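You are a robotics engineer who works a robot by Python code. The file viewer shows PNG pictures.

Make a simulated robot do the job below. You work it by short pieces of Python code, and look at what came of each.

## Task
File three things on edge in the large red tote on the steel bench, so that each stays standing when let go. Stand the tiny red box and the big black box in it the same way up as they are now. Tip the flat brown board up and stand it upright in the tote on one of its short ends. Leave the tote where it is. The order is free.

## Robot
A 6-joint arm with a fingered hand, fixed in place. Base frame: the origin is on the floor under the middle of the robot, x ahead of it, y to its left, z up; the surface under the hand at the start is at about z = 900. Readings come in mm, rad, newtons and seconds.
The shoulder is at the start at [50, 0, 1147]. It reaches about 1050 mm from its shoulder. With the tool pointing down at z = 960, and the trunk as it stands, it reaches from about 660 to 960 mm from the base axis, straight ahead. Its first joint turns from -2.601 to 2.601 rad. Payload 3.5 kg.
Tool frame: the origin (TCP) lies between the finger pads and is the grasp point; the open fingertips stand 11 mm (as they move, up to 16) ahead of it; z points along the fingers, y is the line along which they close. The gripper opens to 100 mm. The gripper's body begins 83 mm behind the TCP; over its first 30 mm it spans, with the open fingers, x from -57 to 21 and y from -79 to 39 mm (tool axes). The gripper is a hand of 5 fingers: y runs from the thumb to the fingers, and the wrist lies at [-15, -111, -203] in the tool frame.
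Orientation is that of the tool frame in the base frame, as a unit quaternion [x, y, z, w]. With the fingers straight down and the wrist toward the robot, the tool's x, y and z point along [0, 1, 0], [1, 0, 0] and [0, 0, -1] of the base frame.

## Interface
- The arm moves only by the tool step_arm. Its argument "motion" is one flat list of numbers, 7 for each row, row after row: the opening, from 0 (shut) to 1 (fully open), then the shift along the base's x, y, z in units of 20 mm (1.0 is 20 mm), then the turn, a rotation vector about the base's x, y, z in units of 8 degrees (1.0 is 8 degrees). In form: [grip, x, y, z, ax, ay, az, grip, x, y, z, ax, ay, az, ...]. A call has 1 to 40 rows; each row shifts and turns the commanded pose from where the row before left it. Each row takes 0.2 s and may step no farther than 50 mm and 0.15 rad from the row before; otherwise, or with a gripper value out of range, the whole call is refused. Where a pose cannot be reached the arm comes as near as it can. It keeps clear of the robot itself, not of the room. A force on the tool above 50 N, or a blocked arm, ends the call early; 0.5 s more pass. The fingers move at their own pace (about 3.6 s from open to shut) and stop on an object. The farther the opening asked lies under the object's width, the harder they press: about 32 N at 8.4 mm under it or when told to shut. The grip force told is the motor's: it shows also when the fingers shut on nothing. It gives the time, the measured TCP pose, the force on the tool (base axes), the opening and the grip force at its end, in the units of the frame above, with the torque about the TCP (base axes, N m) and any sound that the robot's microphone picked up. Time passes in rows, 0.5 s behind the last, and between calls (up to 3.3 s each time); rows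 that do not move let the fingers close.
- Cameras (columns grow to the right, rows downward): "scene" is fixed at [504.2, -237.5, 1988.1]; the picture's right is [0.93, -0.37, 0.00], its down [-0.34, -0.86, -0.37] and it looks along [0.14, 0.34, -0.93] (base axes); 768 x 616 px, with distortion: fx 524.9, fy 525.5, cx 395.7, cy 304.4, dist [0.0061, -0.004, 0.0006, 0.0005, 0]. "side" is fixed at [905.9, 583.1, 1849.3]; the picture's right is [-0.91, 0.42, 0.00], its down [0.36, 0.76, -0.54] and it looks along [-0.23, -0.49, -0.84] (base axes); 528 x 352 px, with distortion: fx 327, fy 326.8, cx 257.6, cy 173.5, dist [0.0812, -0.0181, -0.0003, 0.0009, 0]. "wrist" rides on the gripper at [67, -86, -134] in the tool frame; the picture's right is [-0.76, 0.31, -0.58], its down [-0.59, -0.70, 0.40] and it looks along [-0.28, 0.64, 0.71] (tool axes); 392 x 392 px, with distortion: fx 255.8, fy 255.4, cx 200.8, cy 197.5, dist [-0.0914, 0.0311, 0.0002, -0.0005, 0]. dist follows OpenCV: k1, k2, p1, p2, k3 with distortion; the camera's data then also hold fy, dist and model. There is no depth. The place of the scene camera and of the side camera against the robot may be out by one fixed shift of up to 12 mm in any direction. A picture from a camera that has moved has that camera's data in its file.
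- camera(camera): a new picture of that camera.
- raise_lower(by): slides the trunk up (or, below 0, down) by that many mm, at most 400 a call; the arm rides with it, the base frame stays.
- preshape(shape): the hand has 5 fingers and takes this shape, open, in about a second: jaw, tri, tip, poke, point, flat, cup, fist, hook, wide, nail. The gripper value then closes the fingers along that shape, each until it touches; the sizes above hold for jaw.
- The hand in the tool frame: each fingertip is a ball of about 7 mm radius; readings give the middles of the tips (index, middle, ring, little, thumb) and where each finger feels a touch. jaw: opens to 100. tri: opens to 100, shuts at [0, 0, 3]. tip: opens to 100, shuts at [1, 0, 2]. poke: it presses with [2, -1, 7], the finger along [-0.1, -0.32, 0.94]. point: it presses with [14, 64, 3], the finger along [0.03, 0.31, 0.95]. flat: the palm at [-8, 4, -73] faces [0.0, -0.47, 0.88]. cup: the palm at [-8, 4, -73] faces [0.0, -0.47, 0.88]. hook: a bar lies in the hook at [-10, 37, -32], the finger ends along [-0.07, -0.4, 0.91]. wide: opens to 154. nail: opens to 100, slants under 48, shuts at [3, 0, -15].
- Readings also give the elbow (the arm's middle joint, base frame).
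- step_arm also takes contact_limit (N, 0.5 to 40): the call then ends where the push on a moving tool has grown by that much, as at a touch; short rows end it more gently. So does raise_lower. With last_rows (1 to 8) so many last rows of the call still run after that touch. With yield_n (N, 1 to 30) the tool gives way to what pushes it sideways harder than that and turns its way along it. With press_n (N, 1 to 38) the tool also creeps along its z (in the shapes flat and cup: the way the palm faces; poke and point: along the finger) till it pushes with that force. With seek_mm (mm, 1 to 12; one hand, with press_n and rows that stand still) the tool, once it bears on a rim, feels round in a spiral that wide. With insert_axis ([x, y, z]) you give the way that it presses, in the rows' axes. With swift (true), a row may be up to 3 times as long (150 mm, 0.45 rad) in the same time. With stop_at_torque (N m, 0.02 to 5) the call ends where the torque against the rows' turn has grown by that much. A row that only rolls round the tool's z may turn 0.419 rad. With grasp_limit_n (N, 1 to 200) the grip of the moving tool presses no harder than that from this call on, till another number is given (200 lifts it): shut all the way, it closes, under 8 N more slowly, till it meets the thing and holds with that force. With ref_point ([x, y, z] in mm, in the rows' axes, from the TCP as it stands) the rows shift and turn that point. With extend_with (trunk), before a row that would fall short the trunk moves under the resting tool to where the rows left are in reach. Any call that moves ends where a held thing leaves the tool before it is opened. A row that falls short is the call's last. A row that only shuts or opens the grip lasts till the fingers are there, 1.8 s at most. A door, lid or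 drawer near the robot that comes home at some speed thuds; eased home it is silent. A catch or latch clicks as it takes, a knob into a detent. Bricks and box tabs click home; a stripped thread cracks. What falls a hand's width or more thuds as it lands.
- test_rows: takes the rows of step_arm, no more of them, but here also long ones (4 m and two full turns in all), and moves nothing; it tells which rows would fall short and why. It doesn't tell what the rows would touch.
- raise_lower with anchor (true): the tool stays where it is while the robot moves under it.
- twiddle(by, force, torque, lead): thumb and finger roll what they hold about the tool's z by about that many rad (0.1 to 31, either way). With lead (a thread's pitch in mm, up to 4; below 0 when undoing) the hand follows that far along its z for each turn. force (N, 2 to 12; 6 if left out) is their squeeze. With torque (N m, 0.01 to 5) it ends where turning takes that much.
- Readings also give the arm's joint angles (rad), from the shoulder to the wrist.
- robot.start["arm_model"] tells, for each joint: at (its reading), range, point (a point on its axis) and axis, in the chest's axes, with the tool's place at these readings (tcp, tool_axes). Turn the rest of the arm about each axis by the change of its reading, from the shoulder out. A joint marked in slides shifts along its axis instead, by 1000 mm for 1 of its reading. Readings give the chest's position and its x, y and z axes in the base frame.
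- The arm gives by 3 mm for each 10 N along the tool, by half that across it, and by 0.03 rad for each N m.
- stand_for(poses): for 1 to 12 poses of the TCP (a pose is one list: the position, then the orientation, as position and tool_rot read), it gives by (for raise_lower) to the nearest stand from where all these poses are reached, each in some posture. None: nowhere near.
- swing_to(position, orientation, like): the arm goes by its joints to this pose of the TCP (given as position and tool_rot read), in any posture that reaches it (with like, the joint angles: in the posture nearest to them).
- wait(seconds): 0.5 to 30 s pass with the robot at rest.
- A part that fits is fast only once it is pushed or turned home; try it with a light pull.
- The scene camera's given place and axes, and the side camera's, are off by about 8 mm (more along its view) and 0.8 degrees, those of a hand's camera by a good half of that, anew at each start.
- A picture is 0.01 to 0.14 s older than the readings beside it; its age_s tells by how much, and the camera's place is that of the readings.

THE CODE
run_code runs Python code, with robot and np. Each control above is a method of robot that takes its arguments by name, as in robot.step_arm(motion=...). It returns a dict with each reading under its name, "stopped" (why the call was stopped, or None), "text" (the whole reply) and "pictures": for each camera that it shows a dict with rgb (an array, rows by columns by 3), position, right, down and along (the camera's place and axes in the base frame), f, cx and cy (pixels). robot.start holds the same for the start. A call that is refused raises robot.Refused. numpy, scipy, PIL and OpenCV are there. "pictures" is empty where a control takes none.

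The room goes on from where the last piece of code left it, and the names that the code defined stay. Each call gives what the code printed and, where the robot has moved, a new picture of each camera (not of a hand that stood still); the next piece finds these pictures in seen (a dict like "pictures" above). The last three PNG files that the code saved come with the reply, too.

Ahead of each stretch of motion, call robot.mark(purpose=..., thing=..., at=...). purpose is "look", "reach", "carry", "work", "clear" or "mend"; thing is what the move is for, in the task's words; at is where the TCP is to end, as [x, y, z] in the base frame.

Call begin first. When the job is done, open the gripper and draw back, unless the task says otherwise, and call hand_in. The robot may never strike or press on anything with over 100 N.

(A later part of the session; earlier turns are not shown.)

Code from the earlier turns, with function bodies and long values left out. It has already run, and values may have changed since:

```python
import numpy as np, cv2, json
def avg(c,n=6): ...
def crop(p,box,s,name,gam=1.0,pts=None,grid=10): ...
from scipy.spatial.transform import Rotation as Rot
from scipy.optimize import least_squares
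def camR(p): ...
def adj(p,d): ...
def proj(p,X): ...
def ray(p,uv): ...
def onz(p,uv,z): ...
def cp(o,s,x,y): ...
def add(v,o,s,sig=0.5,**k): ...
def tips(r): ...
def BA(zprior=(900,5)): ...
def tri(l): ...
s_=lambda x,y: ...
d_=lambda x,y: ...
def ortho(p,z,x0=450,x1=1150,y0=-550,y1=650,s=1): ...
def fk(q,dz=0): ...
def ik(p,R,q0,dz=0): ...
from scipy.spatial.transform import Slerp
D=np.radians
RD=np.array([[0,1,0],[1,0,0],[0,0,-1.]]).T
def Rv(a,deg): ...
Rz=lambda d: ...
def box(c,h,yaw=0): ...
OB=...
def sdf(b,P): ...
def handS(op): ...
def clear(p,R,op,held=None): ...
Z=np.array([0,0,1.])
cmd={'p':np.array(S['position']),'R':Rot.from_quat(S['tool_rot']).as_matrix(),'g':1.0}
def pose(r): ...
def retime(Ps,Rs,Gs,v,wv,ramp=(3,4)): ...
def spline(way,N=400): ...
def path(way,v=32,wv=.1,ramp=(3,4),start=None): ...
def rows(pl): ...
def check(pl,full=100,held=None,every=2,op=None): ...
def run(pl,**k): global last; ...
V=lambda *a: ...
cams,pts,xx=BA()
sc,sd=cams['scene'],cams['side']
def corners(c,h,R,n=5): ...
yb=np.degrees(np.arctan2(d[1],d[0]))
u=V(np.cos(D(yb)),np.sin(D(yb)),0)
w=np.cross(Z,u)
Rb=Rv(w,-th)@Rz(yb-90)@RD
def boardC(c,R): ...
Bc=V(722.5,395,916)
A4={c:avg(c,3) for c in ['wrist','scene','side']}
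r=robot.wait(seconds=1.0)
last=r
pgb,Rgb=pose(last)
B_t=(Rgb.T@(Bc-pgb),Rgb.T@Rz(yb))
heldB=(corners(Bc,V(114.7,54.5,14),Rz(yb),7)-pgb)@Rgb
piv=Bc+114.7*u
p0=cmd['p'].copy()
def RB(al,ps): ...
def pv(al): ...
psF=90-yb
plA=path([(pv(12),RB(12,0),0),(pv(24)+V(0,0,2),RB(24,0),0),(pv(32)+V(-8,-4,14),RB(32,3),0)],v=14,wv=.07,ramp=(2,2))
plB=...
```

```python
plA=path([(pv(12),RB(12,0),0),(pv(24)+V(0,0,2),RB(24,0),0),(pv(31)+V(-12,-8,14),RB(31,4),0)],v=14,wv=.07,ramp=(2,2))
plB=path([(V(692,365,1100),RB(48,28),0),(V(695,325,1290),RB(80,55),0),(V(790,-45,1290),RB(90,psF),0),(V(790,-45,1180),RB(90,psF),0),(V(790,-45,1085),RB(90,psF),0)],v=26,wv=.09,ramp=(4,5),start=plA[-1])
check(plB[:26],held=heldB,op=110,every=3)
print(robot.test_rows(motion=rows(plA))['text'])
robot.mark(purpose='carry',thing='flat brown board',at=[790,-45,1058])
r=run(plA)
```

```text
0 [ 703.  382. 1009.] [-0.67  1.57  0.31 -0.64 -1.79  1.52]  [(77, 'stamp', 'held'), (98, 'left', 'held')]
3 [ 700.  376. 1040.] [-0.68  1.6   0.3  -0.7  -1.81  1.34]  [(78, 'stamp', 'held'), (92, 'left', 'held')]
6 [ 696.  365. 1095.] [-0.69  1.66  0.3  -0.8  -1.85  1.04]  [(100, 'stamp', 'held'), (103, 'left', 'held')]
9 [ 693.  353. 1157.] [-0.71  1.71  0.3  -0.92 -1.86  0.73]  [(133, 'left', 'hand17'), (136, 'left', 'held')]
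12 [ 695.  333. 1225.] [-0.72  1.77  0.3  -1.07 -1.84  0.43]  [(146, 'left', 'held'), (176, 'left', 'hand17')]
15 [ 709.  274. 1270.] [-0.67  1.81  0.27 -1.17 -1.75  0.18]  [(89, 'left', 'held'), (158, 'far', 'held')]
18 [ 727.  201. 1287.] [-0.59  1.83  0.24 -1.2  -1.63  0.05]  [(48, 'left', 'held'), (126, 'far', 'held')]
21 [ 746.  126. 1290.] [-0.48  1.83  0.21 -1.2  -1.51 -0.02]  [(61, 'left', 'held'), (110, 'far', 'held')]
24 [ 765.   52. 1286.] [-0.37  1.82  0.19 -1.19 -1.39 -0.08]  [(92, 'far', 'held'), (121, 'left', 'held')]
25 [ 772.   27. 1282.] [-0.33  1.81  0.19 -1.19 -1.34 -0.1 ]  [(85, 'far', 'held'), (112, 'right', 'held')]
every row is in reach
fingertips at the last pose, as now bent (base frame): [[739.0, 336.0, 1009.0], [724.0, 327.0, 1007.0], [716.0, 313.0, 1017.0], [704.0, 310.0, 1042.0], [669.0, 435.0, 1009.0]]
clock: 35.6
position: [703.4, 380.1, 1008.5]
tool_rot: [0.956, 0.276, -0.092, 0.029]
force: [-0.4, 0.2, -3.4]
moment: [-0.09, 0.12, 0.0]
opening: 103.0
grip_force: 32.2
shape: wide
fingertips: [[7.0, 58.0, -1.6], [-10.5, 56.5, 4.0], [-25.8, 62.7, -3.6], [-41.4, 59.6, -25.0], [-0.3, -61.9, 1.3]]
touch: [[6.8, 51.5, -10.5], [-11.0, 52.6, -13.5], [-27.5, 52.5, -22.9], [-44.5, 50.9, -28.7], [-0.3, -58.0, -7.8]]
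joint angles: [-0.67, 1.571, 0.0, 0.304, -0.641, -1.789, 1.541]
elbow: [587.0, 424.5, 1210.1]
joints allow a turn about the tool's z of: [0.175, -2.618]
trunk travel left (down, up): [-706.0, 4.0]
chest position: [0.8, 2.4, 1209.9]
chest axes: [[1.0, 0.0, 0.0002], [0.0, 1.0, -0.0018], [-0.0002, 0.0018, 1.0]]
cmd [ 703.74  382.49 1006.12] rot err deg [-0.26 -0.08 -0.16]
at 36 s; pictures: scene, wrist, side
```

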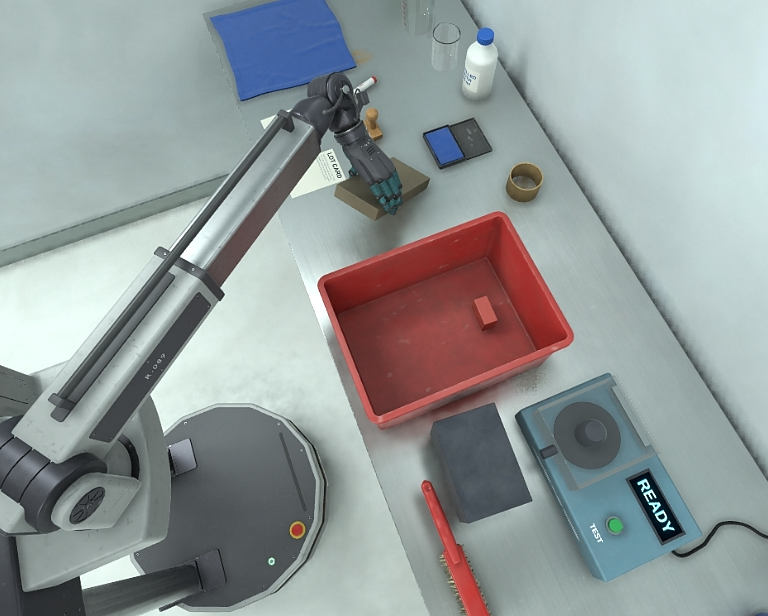

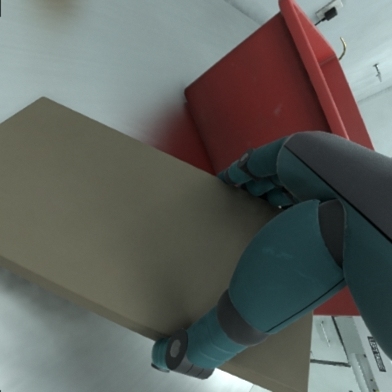

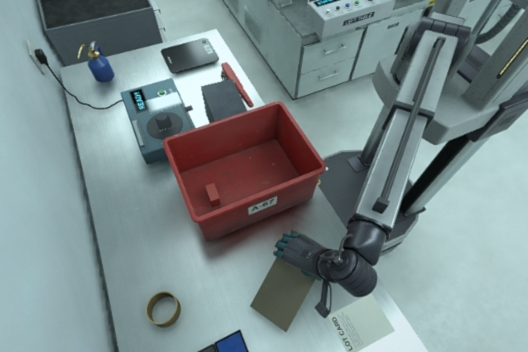

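```python
plB=path([(V(692,365,1100),RB(48,28),0),(V(695,325,1285),RB(80,55),0),(V(790,-42,1285),RB(90,psF),0),(V(790,-42,1180),RB(90,psF),0),(V(790,-42,1090),RB(90,psF),0)],v=26,wv=.09,ramp=(4,5))
print(len(plB));t=robot.test_rows(motion=rows(plB));print(t['text'])
if t['text'].startswith('every'): r=run(plB)
```

```text
38
every row is in reach
fingertips at the last pose, as now bent (base frame): [[849.0, -39.0, 1087.0], [847.0, -51.0, 1101.0], [853.0, -48.0, 1118.0], [849.0, -34.0, 1140.0], [728.0, -45.0, 1092.0]]
clock: 44.4
position: [788.9, -44.1, 1093.2]
tool_rot: [0.58, 0.582, -0.403, 0.404]
force: [-0.1, 0.0, -3.4]
moment: [0.0, 0.01, 0.02]
opening: 103.1
grip_force: 32.3
shape: wide
fingertips: [[7.6, 57.5, -0.5], [-8.6, 56.5, 4.2], [-26.4, 61.7, -3.0], [-41.4, 59.6, -25.0], [2.5, -62.9, 1.2]]
touch: [[8.3, 51.4, -10.6], [-8.4, 51.1, -12.8], [-27.8, 50.7, -22.2], [-43.3, 50.6, -27.3], [1.3, -58.9, -9.3]]
joint angles: [-0.22, 1.52, 0.0, 0.164, -1.281, -1.115, 0.138]
elbow: [580.7, 116.9, 1180.5]
joints allow a turn about the tool's z of: [1.745, -1.222]
trunk travel left (down, up): [-706.0, 4.0]
chest position: [-0.1, 2.1, 1209.7]
chest axes: [[1.0, 0.0, 0.0001], [0.0, 1.0, -0.0009], [-0.0001, 0.0009, 1.0]]
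cmd [ 790.  -42. 1090.] rot err deg [0.44 0.03 0.18]
at 44 s; pictures: scene, wrist, side
```

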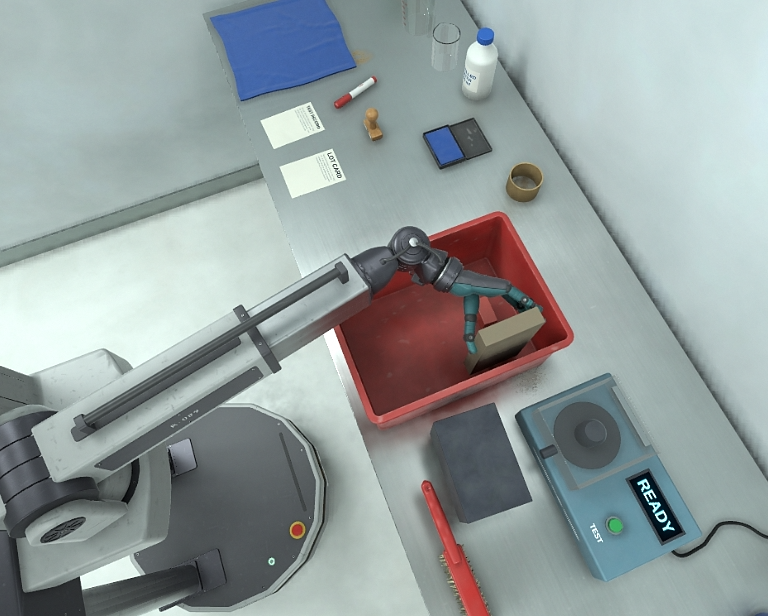

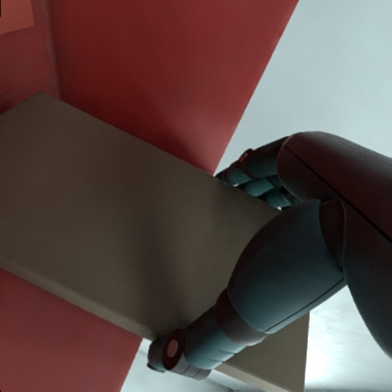

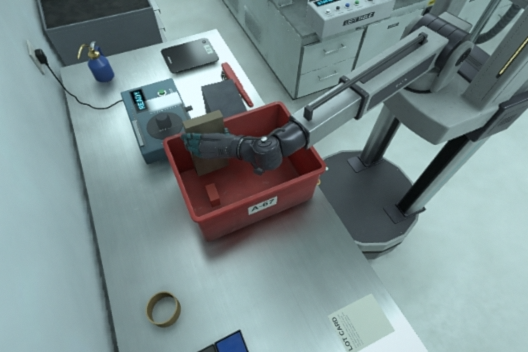

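```python
A6={c:avg(c,4) for c in ['wrist','scene','side']}
p,R=pose(last);cB,RBd=p+R@B_t[0],R@B_t[1];CC=boardC(cB,RBd);print(CC)
w6=adj(A6['wrist'],xx[12:18])
crop(A6['scene'],(455,290,560,385),10,'a.png',gam=.6,pts=proj(sc,CC))
crop(A6['side'],(172,100,245,190),11,'b.png',gam=.6,pts=proj(sd,CC))
E=np.concatenate([np.linspace(CC[i],CC[j],12) for i,j in[(0,1),(0,2),(1,3),(2,3),(4,6)]])
crop(A6['wrist'],(0,70,340,392),3,'c.png',gam=.6,pts=proj(w6,E),grid=20)
```

```text
[[ 734.82  -30.83  936.98]
 [ 843.82  -30.38  937.51]
 [ 733.7   -31.71 1166.37]
 [ 842.7   -31.26 1166.9 ]
 [ 734.94  -58.83  936.87]
 [ 843.93  -58.38  937.4 ]
 [ 733.82  -59.71 1166.26]
 [ 842.81  -59.26 1166.8 ]]
at 44 s; pictures: a.png, b.png, c.png
```

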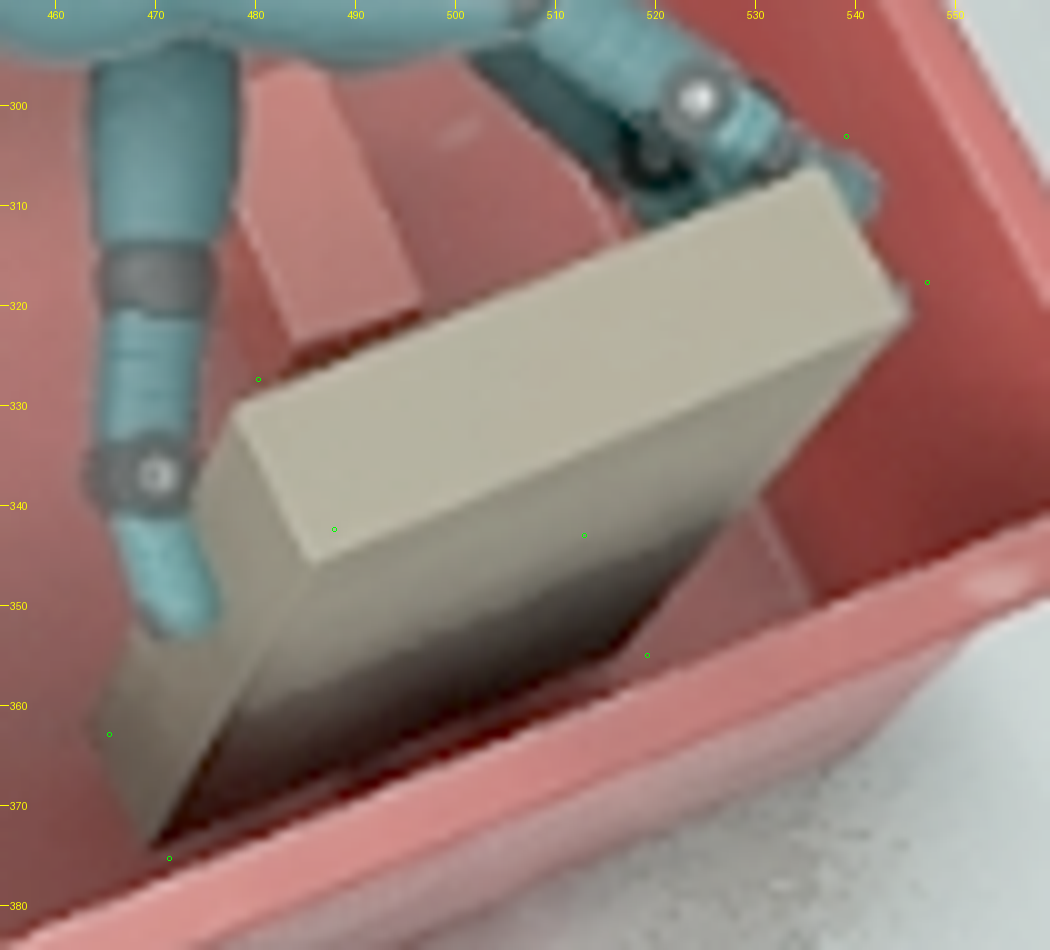

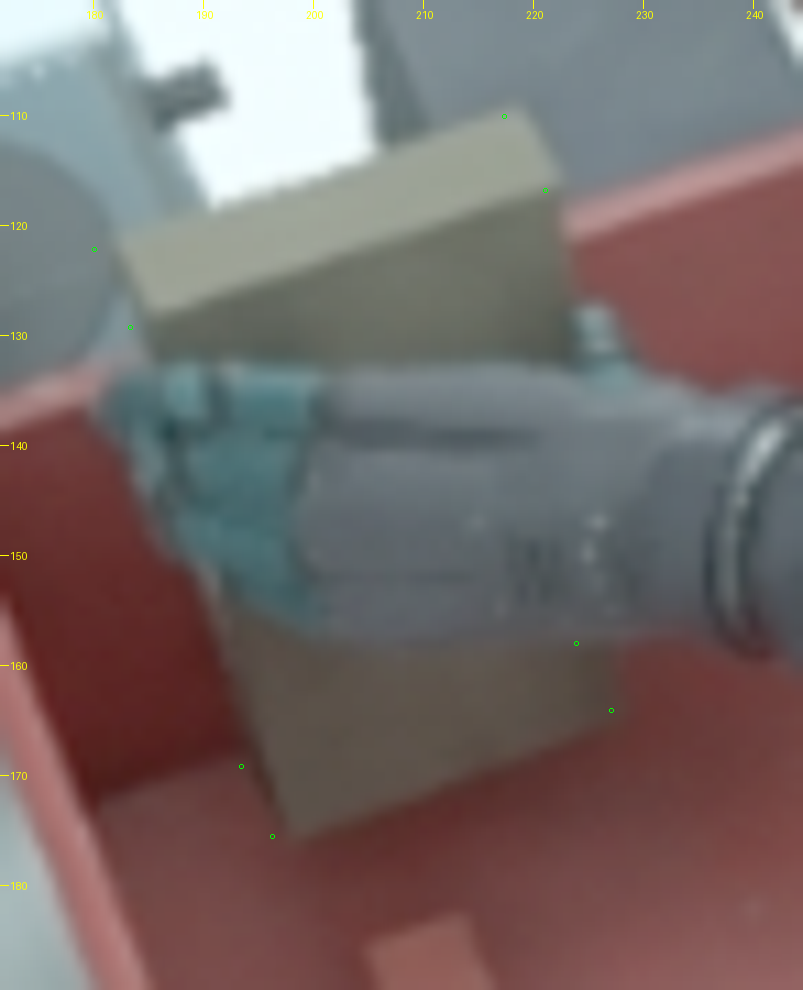

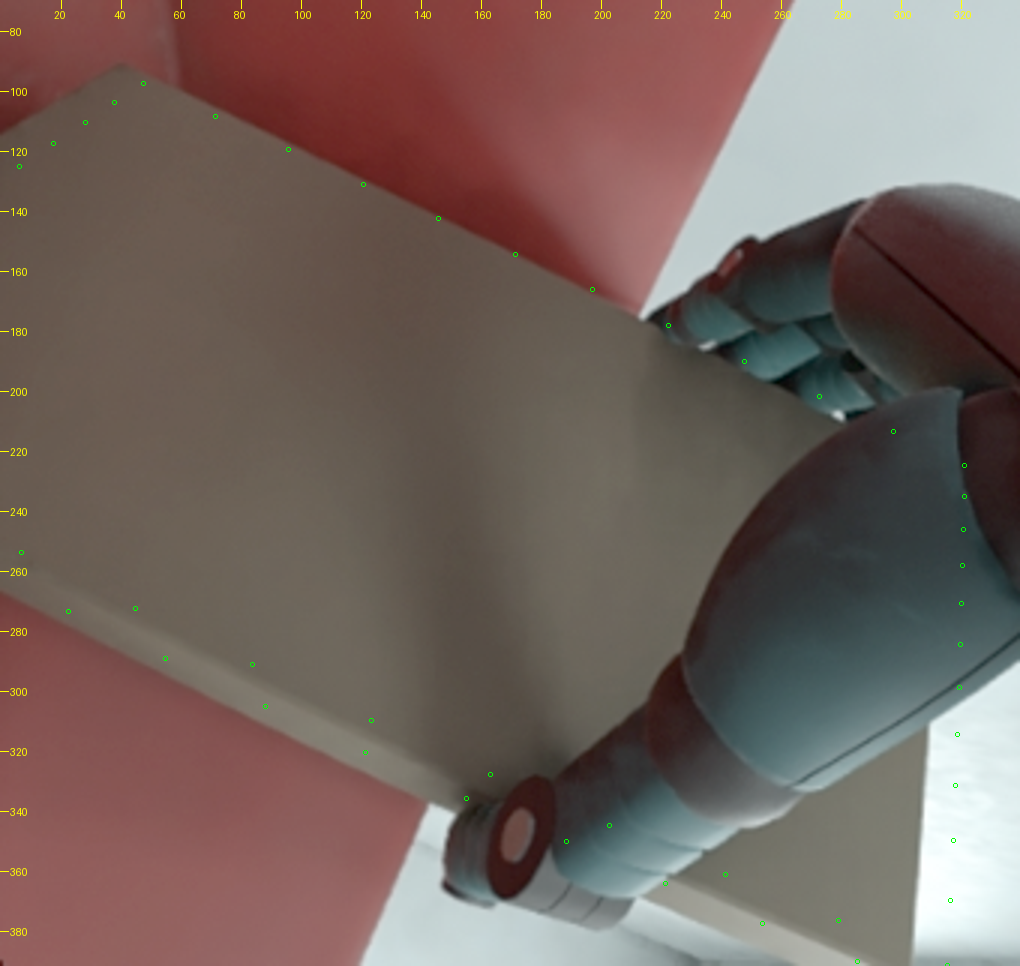

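```python
ob=[(sc,i,cp((455,290),10,*xy)) for i,xy in[(2,(232,405)),(3,(821,165)),(6,(311,566)),(7,(909,318)),(4,(146,853)),(5,(612,656)),(0,(85,722))]]+[(sd,i,cp((172,100),11,*xy)) for i,xy in[(6,(520,101)),(7,(113,236)),(2,(563,178)),(3,(150,318)),(1,(291,840)),(0,(625,712))]]+[(w6,1,cp((0,70),3,121,62))]
def fB(x): 
    C=boardC(cB+x[:3],Rot.from_rotvec(D(x[3:])).as_matrix()@RBd);return np.concatenate([proj(c,C[i])[0]-uv for c,i,uv in ob])
o=least_squares(fB,np.zeros(6));print(o.x,o.fun)
cB2=cB+o.x[:3];RB2=Rot.from_rotvec(D(o.x[3:])).as_matrix()@RBd;print(boardC(cB2,RB2))
dn=RB2[:,0];corr=np.cross(dn,-Z);print(np.degrees(corr))
```

```text
[-4.29  1.27 -3.06  2.14 -0.4   0.54] [ 0.48  1.09  0.15  0.1   0.19  0.14 -0.57 -0.51 -0.46 -0.65  0.39 -1.66 -0.32  0.12 -0.09  1.07  0.01  0.84 -0.24  0.44 -0.05  0.15  0.11  1.02  0.38  1.09  0.13  1.32]
[[ 731.18  -25.78  934.14]
 [ 840.16  -24.33  935.47]
 [ 728.51  -35.24 1163.33]
 [ 837.5   -33.8  1164.66]
 [ 731.57  -53.75  932.99]
 [ 840.55  -52.31  934.32]
 [ 728.9   -63.22 1162.18]
 [ 837.88  -61.77 1163.51]]
[-2.36  0.67  0.  ]
at 44 s; pictures: none, as the robot has not moved
```

```python
R0=cmd['R'].copy();cr=D(V(-2.2,.6,0))
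Rf=Rot.from_rotvec(cr).as_matrix()@R0
zs=[1085,1080,1075,1070,1066,1063,1061,1059,1057,1055,1053,1051]
pl=[(V(790,-42,z),Rot.from_rotvec(cr*min(1,(i+1)/4)).as_matrix()@R0,0) for i,z in enumerate(zs)]
check(pl[-1:],op=130)
r=run(pl,contact_limit=3.5)
```

```text
0 [ 790.  -42. 1051.] [-0.23  1.44  0.17 -1.35 -1.12  0.2 ]  [(10, 'left', 'hand0'), (18, 'left', 'boom')]
clock: 46.7
position: [790.4, -42.6, 1063.7]
tool_rot: [0.569, 0.576, -0.418, 0.411]
force: [0.9, -1.1, -3.2]
moment: [-0.01, 0.08, -0.01]
opening: 102.8
grip_force: 31.9
shape: wide
fingertips: [[6.7, 57.1, -0.8], [-10.9, 56.2, 3.3], [-25.5, 62.0, -1.8], [-40.2, 56.5, -22.9], [2.5, -62.9, 1.2]]
touch: [[6.8, 52.2, -10.6], [-10.4, 51.3, -12.8], [-28.1, 51.6, -20.8], [-42.4, 51.1, -25.2], [2.0, -57.6, -9.2]]
joint angles: [-0.225, 1.466, 0.0, 0.169, -1.332, -1.115, 0.173]
elbow: [581.4, 124.0, 1152.1]
joints allow a turn about the tool's z of: [1.745, -1.222]
trunk travel left (down, up): [-706.0, 4.0]
chest position: [-0.1, 2.1, 1209.6]
chest axes: [[1.0, 0.0, 0.0002], [0.0, 1.0, -0.0009], [-0.0002, 0.0009, 1.0]]
stopped in row 9: the force on the tool changed by as much as was asked; the commanded pose now lies on the row's line, as far along as the tool got
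cmd [ 790.4  -42.6 1063.7] rot err deg [0. 0. 0.]
at 47 s; pictures: scene, wrist, side
```

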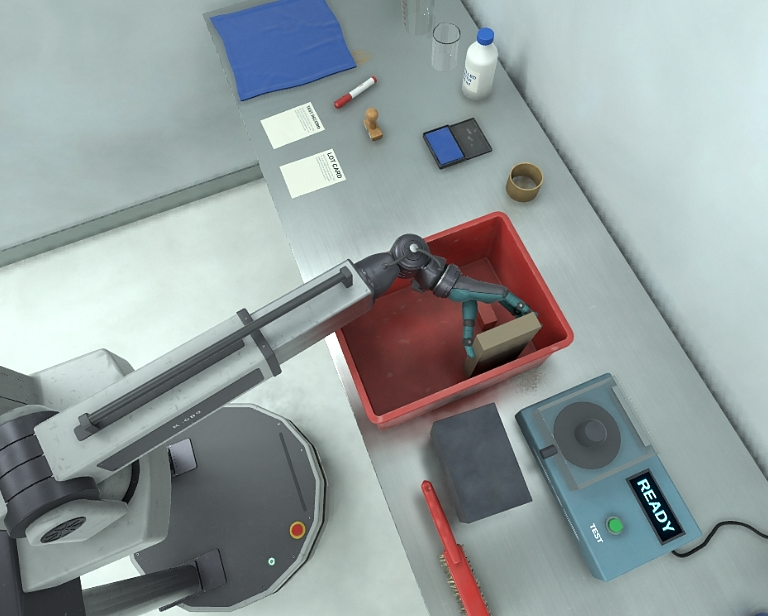

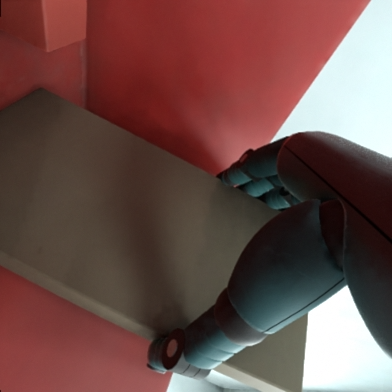

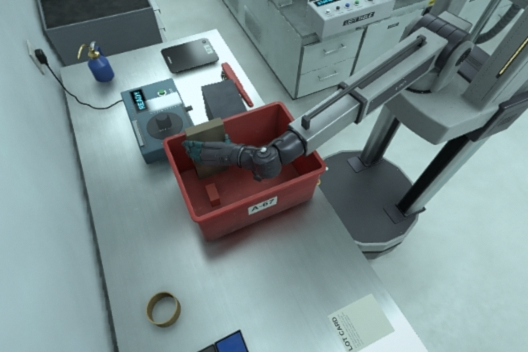

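```python
pp=cmd['p']-V(0,0,1.5)
r=run([(pp,cmd['R'],0)]*3)
A7={c:avg(c,4) for c in ['scene','side']}
p7,R7=pose(last);B_t2=(R.T@(cB2-p),R.T@RB2)
cB,RBd=p7+R7@B_t2[0],R7@B_t2[1];CC=boardC(cB,RBd);print(CC)
crop(A7['scene'],(455,290,560,385),10,'a.png',gam=.6,pts=proj(sc,CC))
crop(A7['side'],(172,100,245,190),11,'b.png',gam=.6,pts=proj(sd,CC))
```

```text
clock: 47.4
position: [790.0, -42.6, 1063.4]
tool_rot: [0.569, 0.576, -0.419, 0.412]
force: [1.5, 0.7, -1.2]
mean force: [0.38, 0.32, -1.26]
moment: [0.02, 0.11, -0.04]
opening: 102.7
grip_force: 32.2
shape: wide
fingertips: [[6.7, 57.1, -0.8], [-10.9, 56.2, 3.3], [-25.5, 62.0, -1.8], [-40.2, 56.5, -22.9], [2.5, -62.9, 1.2]]
touch: [[6.5, 52.2, -10.6], [-9.7, 50.9, -13.2], [-28.3, 50.6, -21.0], [-42.5, 51.8, -26.3], [2.2, -58.0, -9.6]]
joint angles: [-0.225, 1.464, 0.0, 0.169, -1.333, -1.114, 0.175]
elbow: [581.4, 124.0, 1152.1]
joints allow a turn about the tool's z of: [1.745, -1.222]
trunk travel left (down, up): [-706.0, 4.0]
chest position: [-0.2, 2.1, 1209.8]
chest axes: [[1.0, 0.0, 0.0003], [0.0, 1.0, -0.0009], [-0.0003, 0.0009, 1.0]]
cmd [ 790.4  -42.6 1062.2] rot err deg [-0.13 -0.    0.  ]
[[ 730.18  -30.85  904.5 ]
 [ 839.17  -29.46  904.32]
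 [ 730.55  -30.78 1133.89]
 [ 839.54  -29.38 1133.72]
 [ 730.54  -58.85  904.5 ]
 [ 839.53  -57.45  904.33]
 [ 730.91  -58.78 1133.9 ]
 [ 839.9   -57.38 1133.73]]
at 47 s; pictures: scene, wrist, side, a.png, b.png
```

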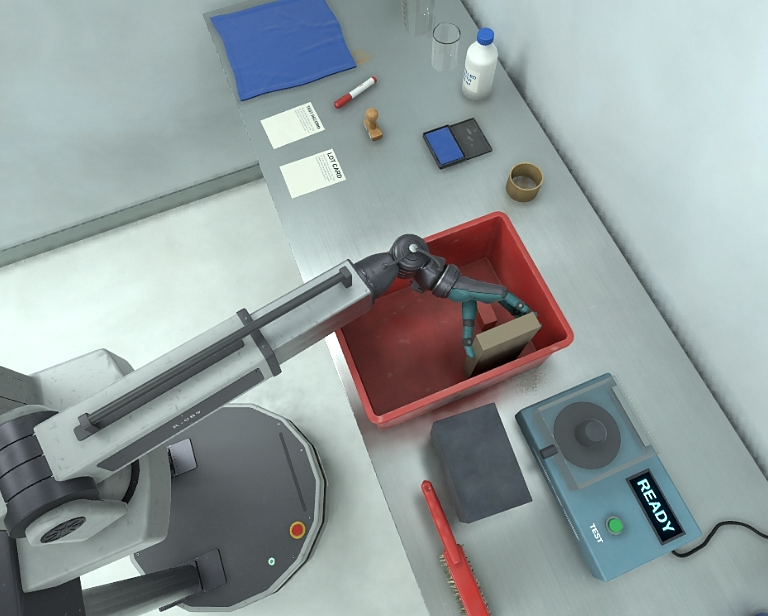

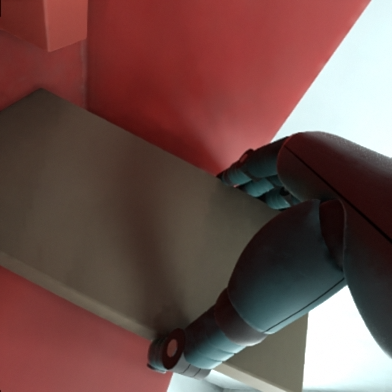

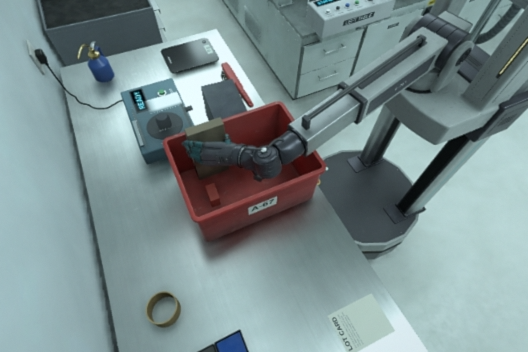

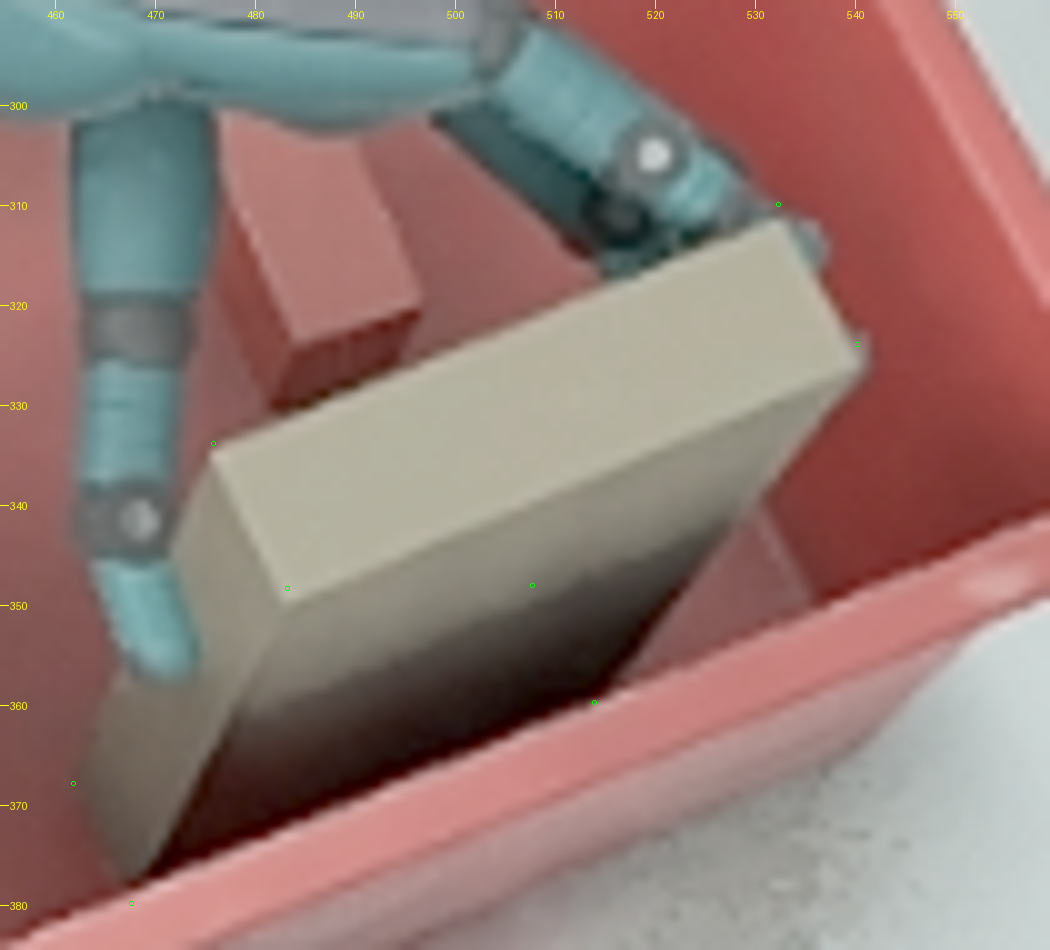

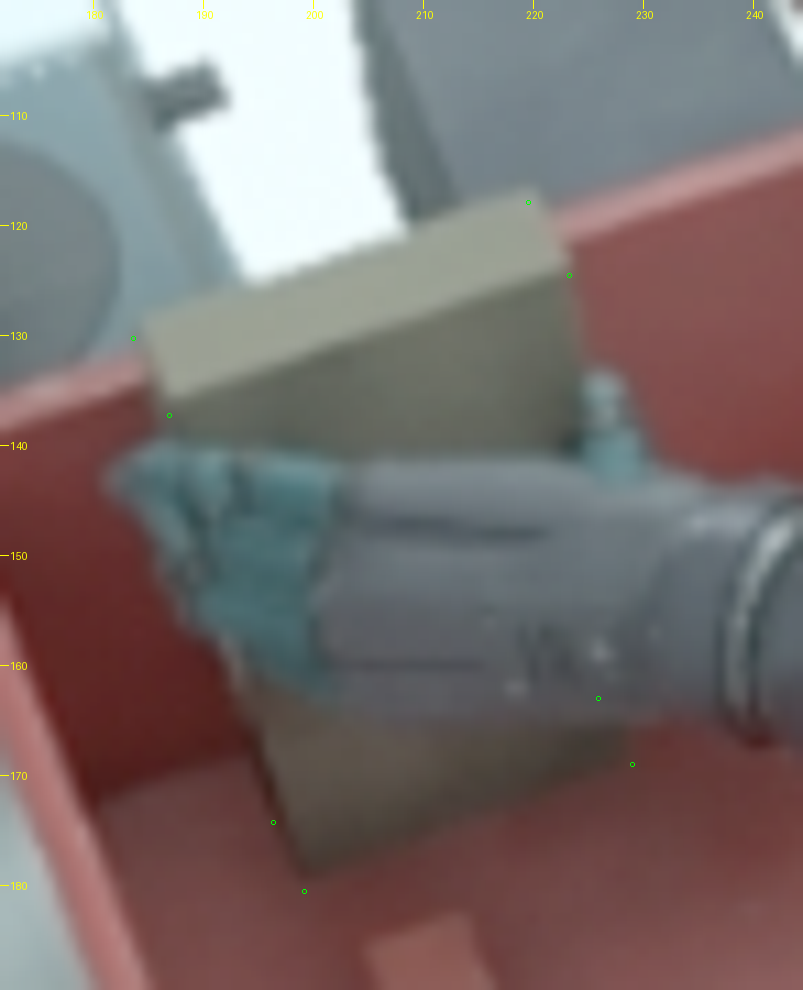

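```python
robot.mark(purpose='clear',thing='flat brown board',at=[785,-15,1190])
r=run([(cmd['p'],cmd['R'],.92)])
```

```text
clock: 49.1
position: [788.8, -42.6, 1063.1]
tool_rot: [0.57, 0.575, -0.419, 0.411]
force: [0.4, -0.2, 0.4]
mean force: [0.4, 0.37, 0.37]
moment: [0.01, 0.03, -0.05]
opening: 141.9
grip_force: 0.0
shape: wide
fingertips: [[5.5, 76.5, -13.9], [-10.7, 76.8, -9.9], [-27.2, 78.9, -14.6], [-45.3, 71.8, -37.3], [-0.5, -79.8, -10.9]]
touch: [-, -, -, -, [-3.0, -56.8, -15.5]]
joint angles: [-0.225, 1.464, 0.0, 0.169, -1.335, -1.114, 0.176]
elbow: [582.5, 120.9, 1154.8]
joints allow a turn about the tool's z of: [1.745, -1.222]
trunk travel left (down, up): [-706.0, 4.0]
chest position: [-0.5, 2.2, 1209.7]
chest axes: [[1.0, 0.0, 0.0005], [0.0, 1.0, -0.001], [-0.0005, 0.001, 1.0]]
cmd [ 790.4  -42.6 1062.2] rot err deg [-0.07 -0.03 -0.18]
at 49 s; pictures: scene, wrist, side
```

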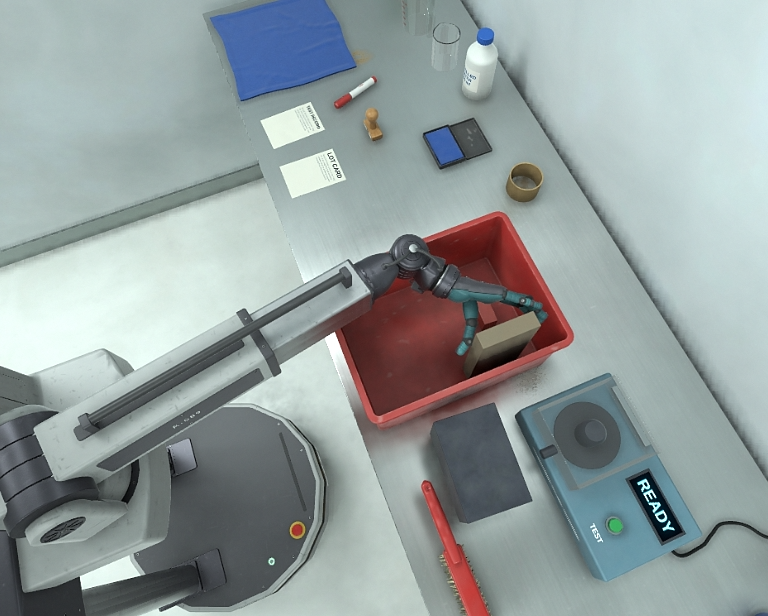

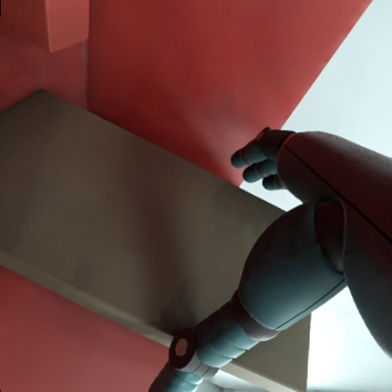

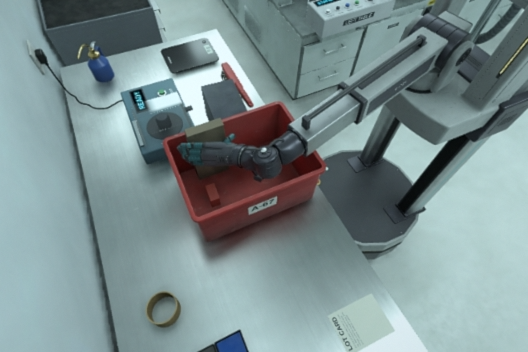

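```python
A8={c:avg(c,3) for c in ['scene','side','wrist']}
crop(A8['scene'],(450,285,560,385),10,'a.png',gam=.6,pts=proj(sc,CC))
crop(A8['wrist'],(120,270,330,392),5,'b.png',gam=.5)
crop(A8['scene'],(415,390,560,535),7,'c.png',gam=.7,pts=proj(sc,np.array([pts['K%d'%i] for i in(1,2,3,4)])))
```

```text
at 49 s; pictures: a.png, b.png, c.png
```

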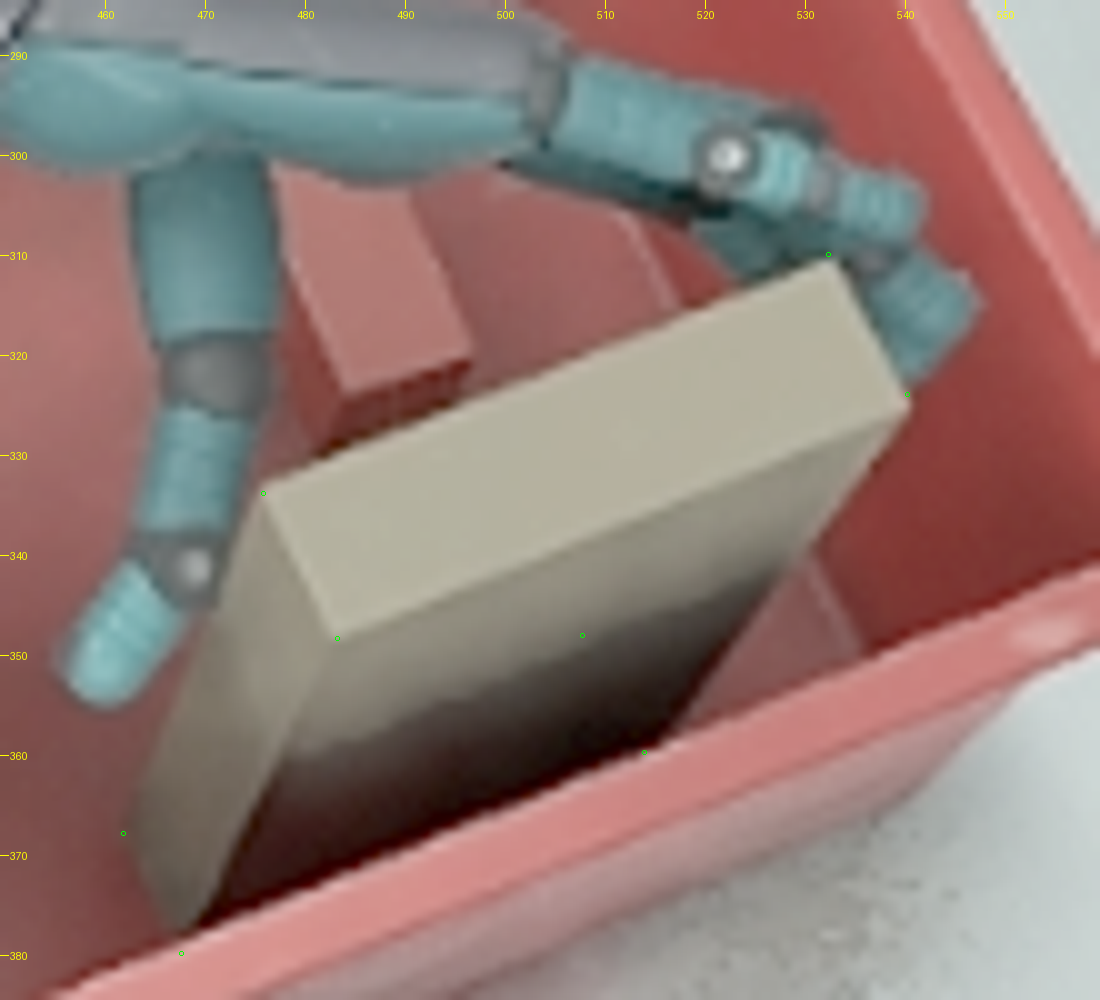

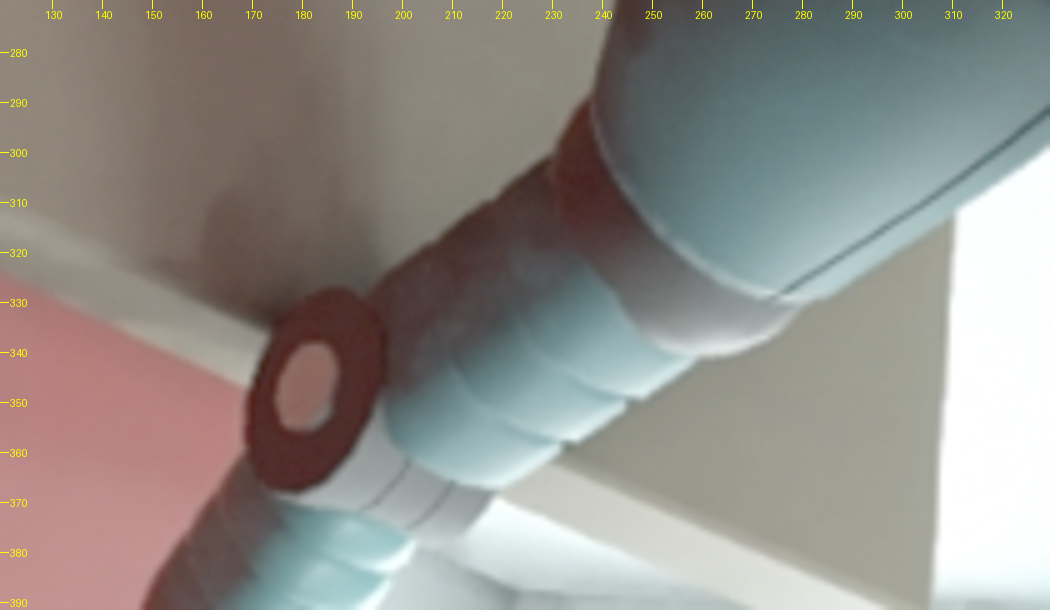

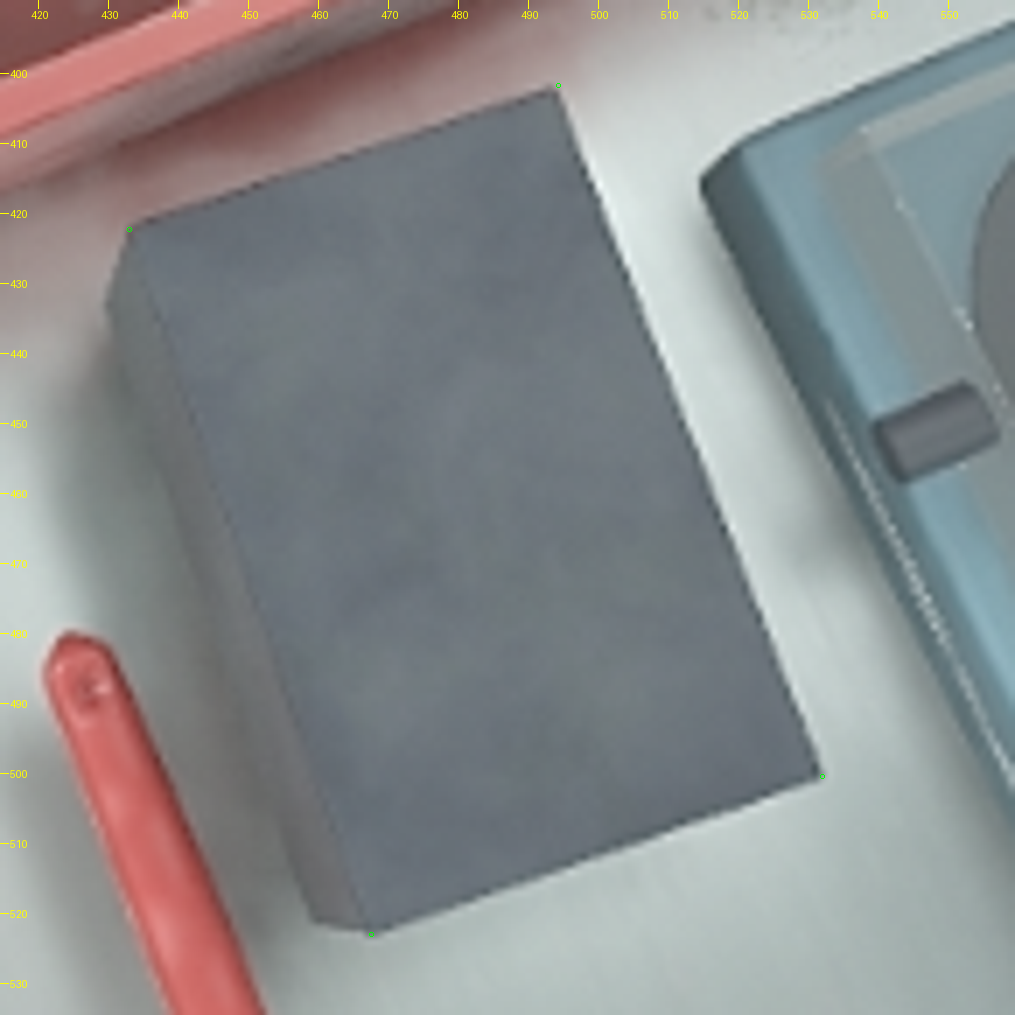

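```python
OB['board']=box([785,-44.5,1019],[55,15,115])
Kc=np.mean([pts['K%d'%i] for i in(1,2,3,4)],0);print(Kc)
yk=-4.8
RkP=Rv([0,1,0],3)@RD;Rk=Rz(yk)@RkP
R0=cmd['R'];p0=cmd['p']
def mix(Ra,Rb_,t): return Slerp([0,1],Rot.from_matrix([Ra,Rb_]))(t).as_matrix()
pl1=path([(p0+V(-7,18,5),R0,.92),(p0+V(-10,24,60),R0,.92),(p0+V(-22,22,115),mix(R0,Rk,.08),.92)],v=24,wv=.11,ramp=(4,1))
hk=V(662.5,-213,1095)
pl2=path([(V(745,-30,1225),mix(R0,Rk,.25),.92),(V(665,-200,1225),mix(R0,Rk,.9),.95),(hk,Rk,.95)],v=30,wv=.12,ramp=(1,4),start=pl1[-1])
check(pl1+pl2,full=154)
print(robot.test_rows(motion=rows(pl1+pl2))['text'])
```

```text
[ 663.38 -218.34 1042.6 ]
0 [ 789.  -39. 1064.] [-0.23  1.47  0.17 -1.33 -1.12  0.18]  [(11, 'board', 'hand26'), (19, 'far', 'hand18')]
2 [ 783.  -25. 1080.] [-0.26  1.49  0.17 -1.32 -1.15  0.16]  [(13, 'board', 'hand17'), (15, 'left', 'hand3')]
4 [ 779.  -20. 1121.] [-0.26  1.56  0.16 -1.28 -1.18  0.09]  [(9, 'board', 'hand17'), (15, 'left', 'hand3')]
6 [ 771.  -20. 1166.] [-0.26  1.65  0.15 -1.19 -1.2   0.02]  [(21, 'board', 'hand14'), (58, 'left', 'hand3')]
8 [ 762.  -24. 1188.] [-0.25  1.71  0.15 -1.11 -1.22 -0.02]  [(41, 'board', 'hand14'), (91, 'left', 'hand3')]
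10 [ 739.  -52. 1214.] [-0.17  1.81  0.13 -0.86 -1.24 -0.08]  [(67, 'board', 'hand14'), (124, 'right', 'hand14')]
12 [ 717.  -91. 1224.] [-0.05  1.89  0.11 -0.6  -1.25 -0.14]  [(82, 'board', 'hand14'), (129, 'right', 'hand14')]
14 [ 695. -136. 1223.] [ 0.1   1.93  0.1  -0.33 -1.27 -0.21]  [(105, 'board', 'hand14'), (133, 'right', 'hand14')]
16 [ 676. -178. 1198.] [ 0.26  1.91  0.1  -0.06 -1.27 -0.27]  [(124, 'board', 'hand14'), (128, 'right', 'hand14')]
18 [ 666. -203. 1150.] [ 0.36  1.83  0.09  0.1  -1.24 -0.31]  [(93, 'lid', 'hand17'), (110, 'right', 'hand26')]
20 [ 663. -211. 1112.] [ 0.39  1.76  0.09  0.17 -1.19 -0.33]  [(57, 'lid', 'hand17'), (101, 'right', 'hand26')]
22 [ 662. -213. 1095.] [ 0.4   1.74  0.08  0.19 -1.17 -0.34]  [(43, 'lid', 'hand17'), (99, 'right', 'hand26')]
every row is in reach
fingertips at the last pose, as now bent (base frame): [[739.0, -214.0, 1105.0], [738.0, -231.0, 1101.0], [739.0, -247.0, 1106.0], [732.0, -265.0, 1128.0], [583.0, -207.0, 1110.0]]
at 49 s; pictures: scene, wrist, side
```

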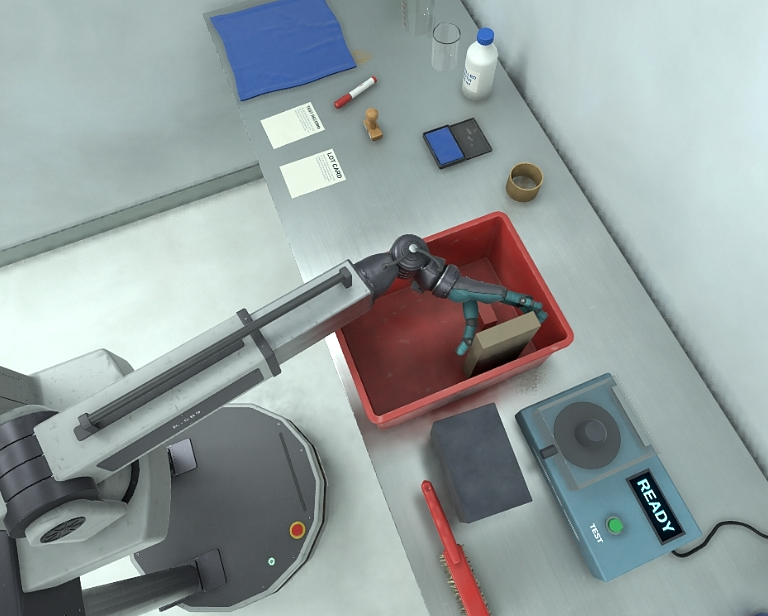

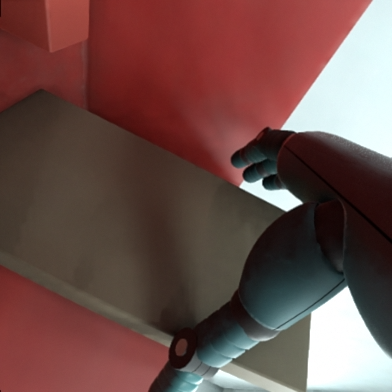

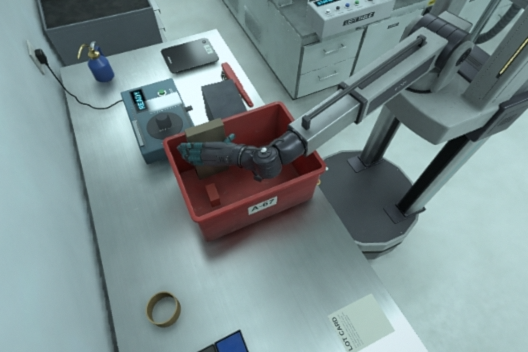

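```python
pl1=path([(p0+V(-6,18,4),R0,.92),(p0+V(-8,24,60),R0,.92),(p0+V(-14,24,115),mix(R0,Rk,.06),.92)],v=24,wv=.11,ramp=(4,1))
robot.mark(purpose='clear',thing='flat brown board',at=[float(x) for x in pl1[-1][0]])
r=run(pl1)
if not r['stopped']:
    robot.mark(purpose='reach',thing='big black box',at=[662,-213,1026])
    pl2=path([(V(755,-28,1225),mix(R0,Rk,.22),.92),(V(665,-200,1225),mix(R0,Rk,.9),.92),(hk,Rk,.92)],v=30,wv=.12,ramp=(1,4))
    r=run(pl2)
```

```text
clock: 51.8
position: [776.1, -16.6, 1175.5]
tool_rot: [0.586, 0.587, -0.398, 0.391]
force: [-0.8, -0.5, 0.6]
moment: [-0.01, -0.04, -0.02]
opening: 141.3
grip_force: 0.1
shape: wide
fingertips: [[5.5, 76.5, -13.9], [-10.7, 76.8, -9.9], [-26.9, 78.8, -13.8], [-45.3, 71.8, -37.3], [0.0, -79.6, -9.7]]
joint angles: [-0.258, 1.66, 0.0, 0.161, -1.199, -1.204, 0.007]
elbow: [571.0, 140.1, 1259.1]
joints allow a turn about the tool's z of: [1.745, -1.047]
trunk travel left (down, up): [-706.0, 4.0]
chest position: [-0.4, 2.2, 1209.7]
chest axes: [[1.0, 0.0, 0.0004], [0.0, 1.0, -0.001], [-0.0004, 0.001, 1.0]]
cmd [ 776.4  -18.6 1177.2] rot err deg [-0.36 -0.22 -0.03]
clock: 55.7
position: [661.7, -213.7, 1096.7]
tool_rot: [0.735, 0.677, -0.022, -0.018]
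force: [-0.1, 0.0, 0.9]
moment: [0.04, 0.01, 0.02]
opening: 141.3
grip_force: 0.0
shape: wide
fingertips: [[5.5, 76.5, -13.9], [-10.7, 76.8, -9.9], [-26.9, 78.8, -13.8], [-45.3, 71.8, -37.3], [0.0, -79.6, -9.7]]
joint angles: [0.403, 1.737, 0.0, 0.086, 0.183, -1.173, -0.344]
elbow: [470.7, -180.9, 1285.2]
joints allow a turn about the tool's z of: [2.094, -0.698]
trunk travel left (down, up): [-706.0, 4.0]
chest position: [-0.5, 0.8, 1210.8]
chest axes: [[1.0, 0.0, 0.0007], [0.0, 1.0, -0.0002], [-0.0007, 0.0002, 1.0]]
cmd [ 662.5 -213.  1095. ] rot err deg [-0.44  0.26  0.11]
at 56 s; pictures: scene, wrist, side
```

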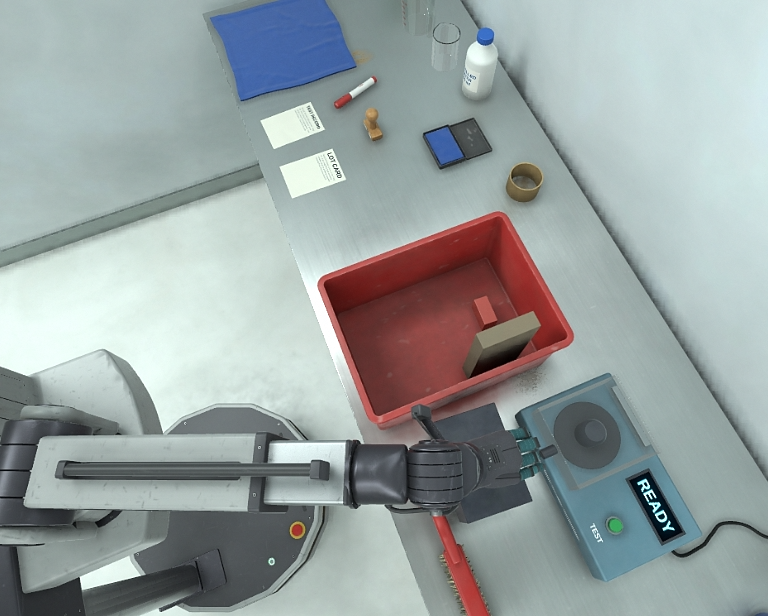

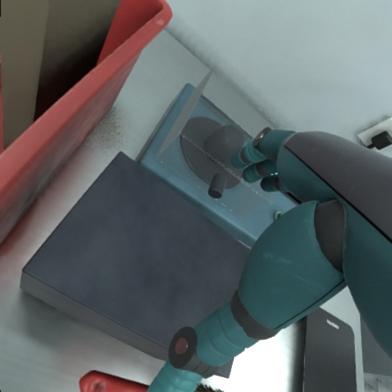

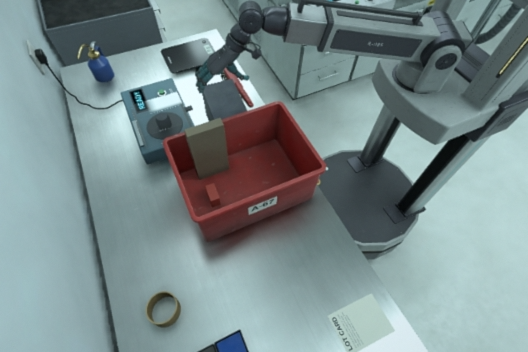

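```python
A9={c:avg(c,4) for c in ['scene','side','wrist']}
w9=adj(A9['wrist'],xx[12:18]);T9=tips(last)
KK=np.array([pts['K%d'%i] for i in(1,2,3,4)]+[np.r_[pts['K%d'%i][:2],902] for i in(3,4)])
crop(A9['wrist'],(0,120,300,392),4,'a.png',gam=.7,pts=proj(w9,np.r_[KK,T9,[[773,-250,1017]]]),grid=20)
crop(A9['side'],(185,50,260,125),11,'b.png',gam=.7,pts=proj(sd,np.r_[KK,T9]))
crop(A9['scene'],(480,395,570,510),9,'c.png',gam=.7,pts=proj(sc,np.r_[KK,T9]))
```

```text
at 56 s; pictures: a.png, b.png, c.png
```

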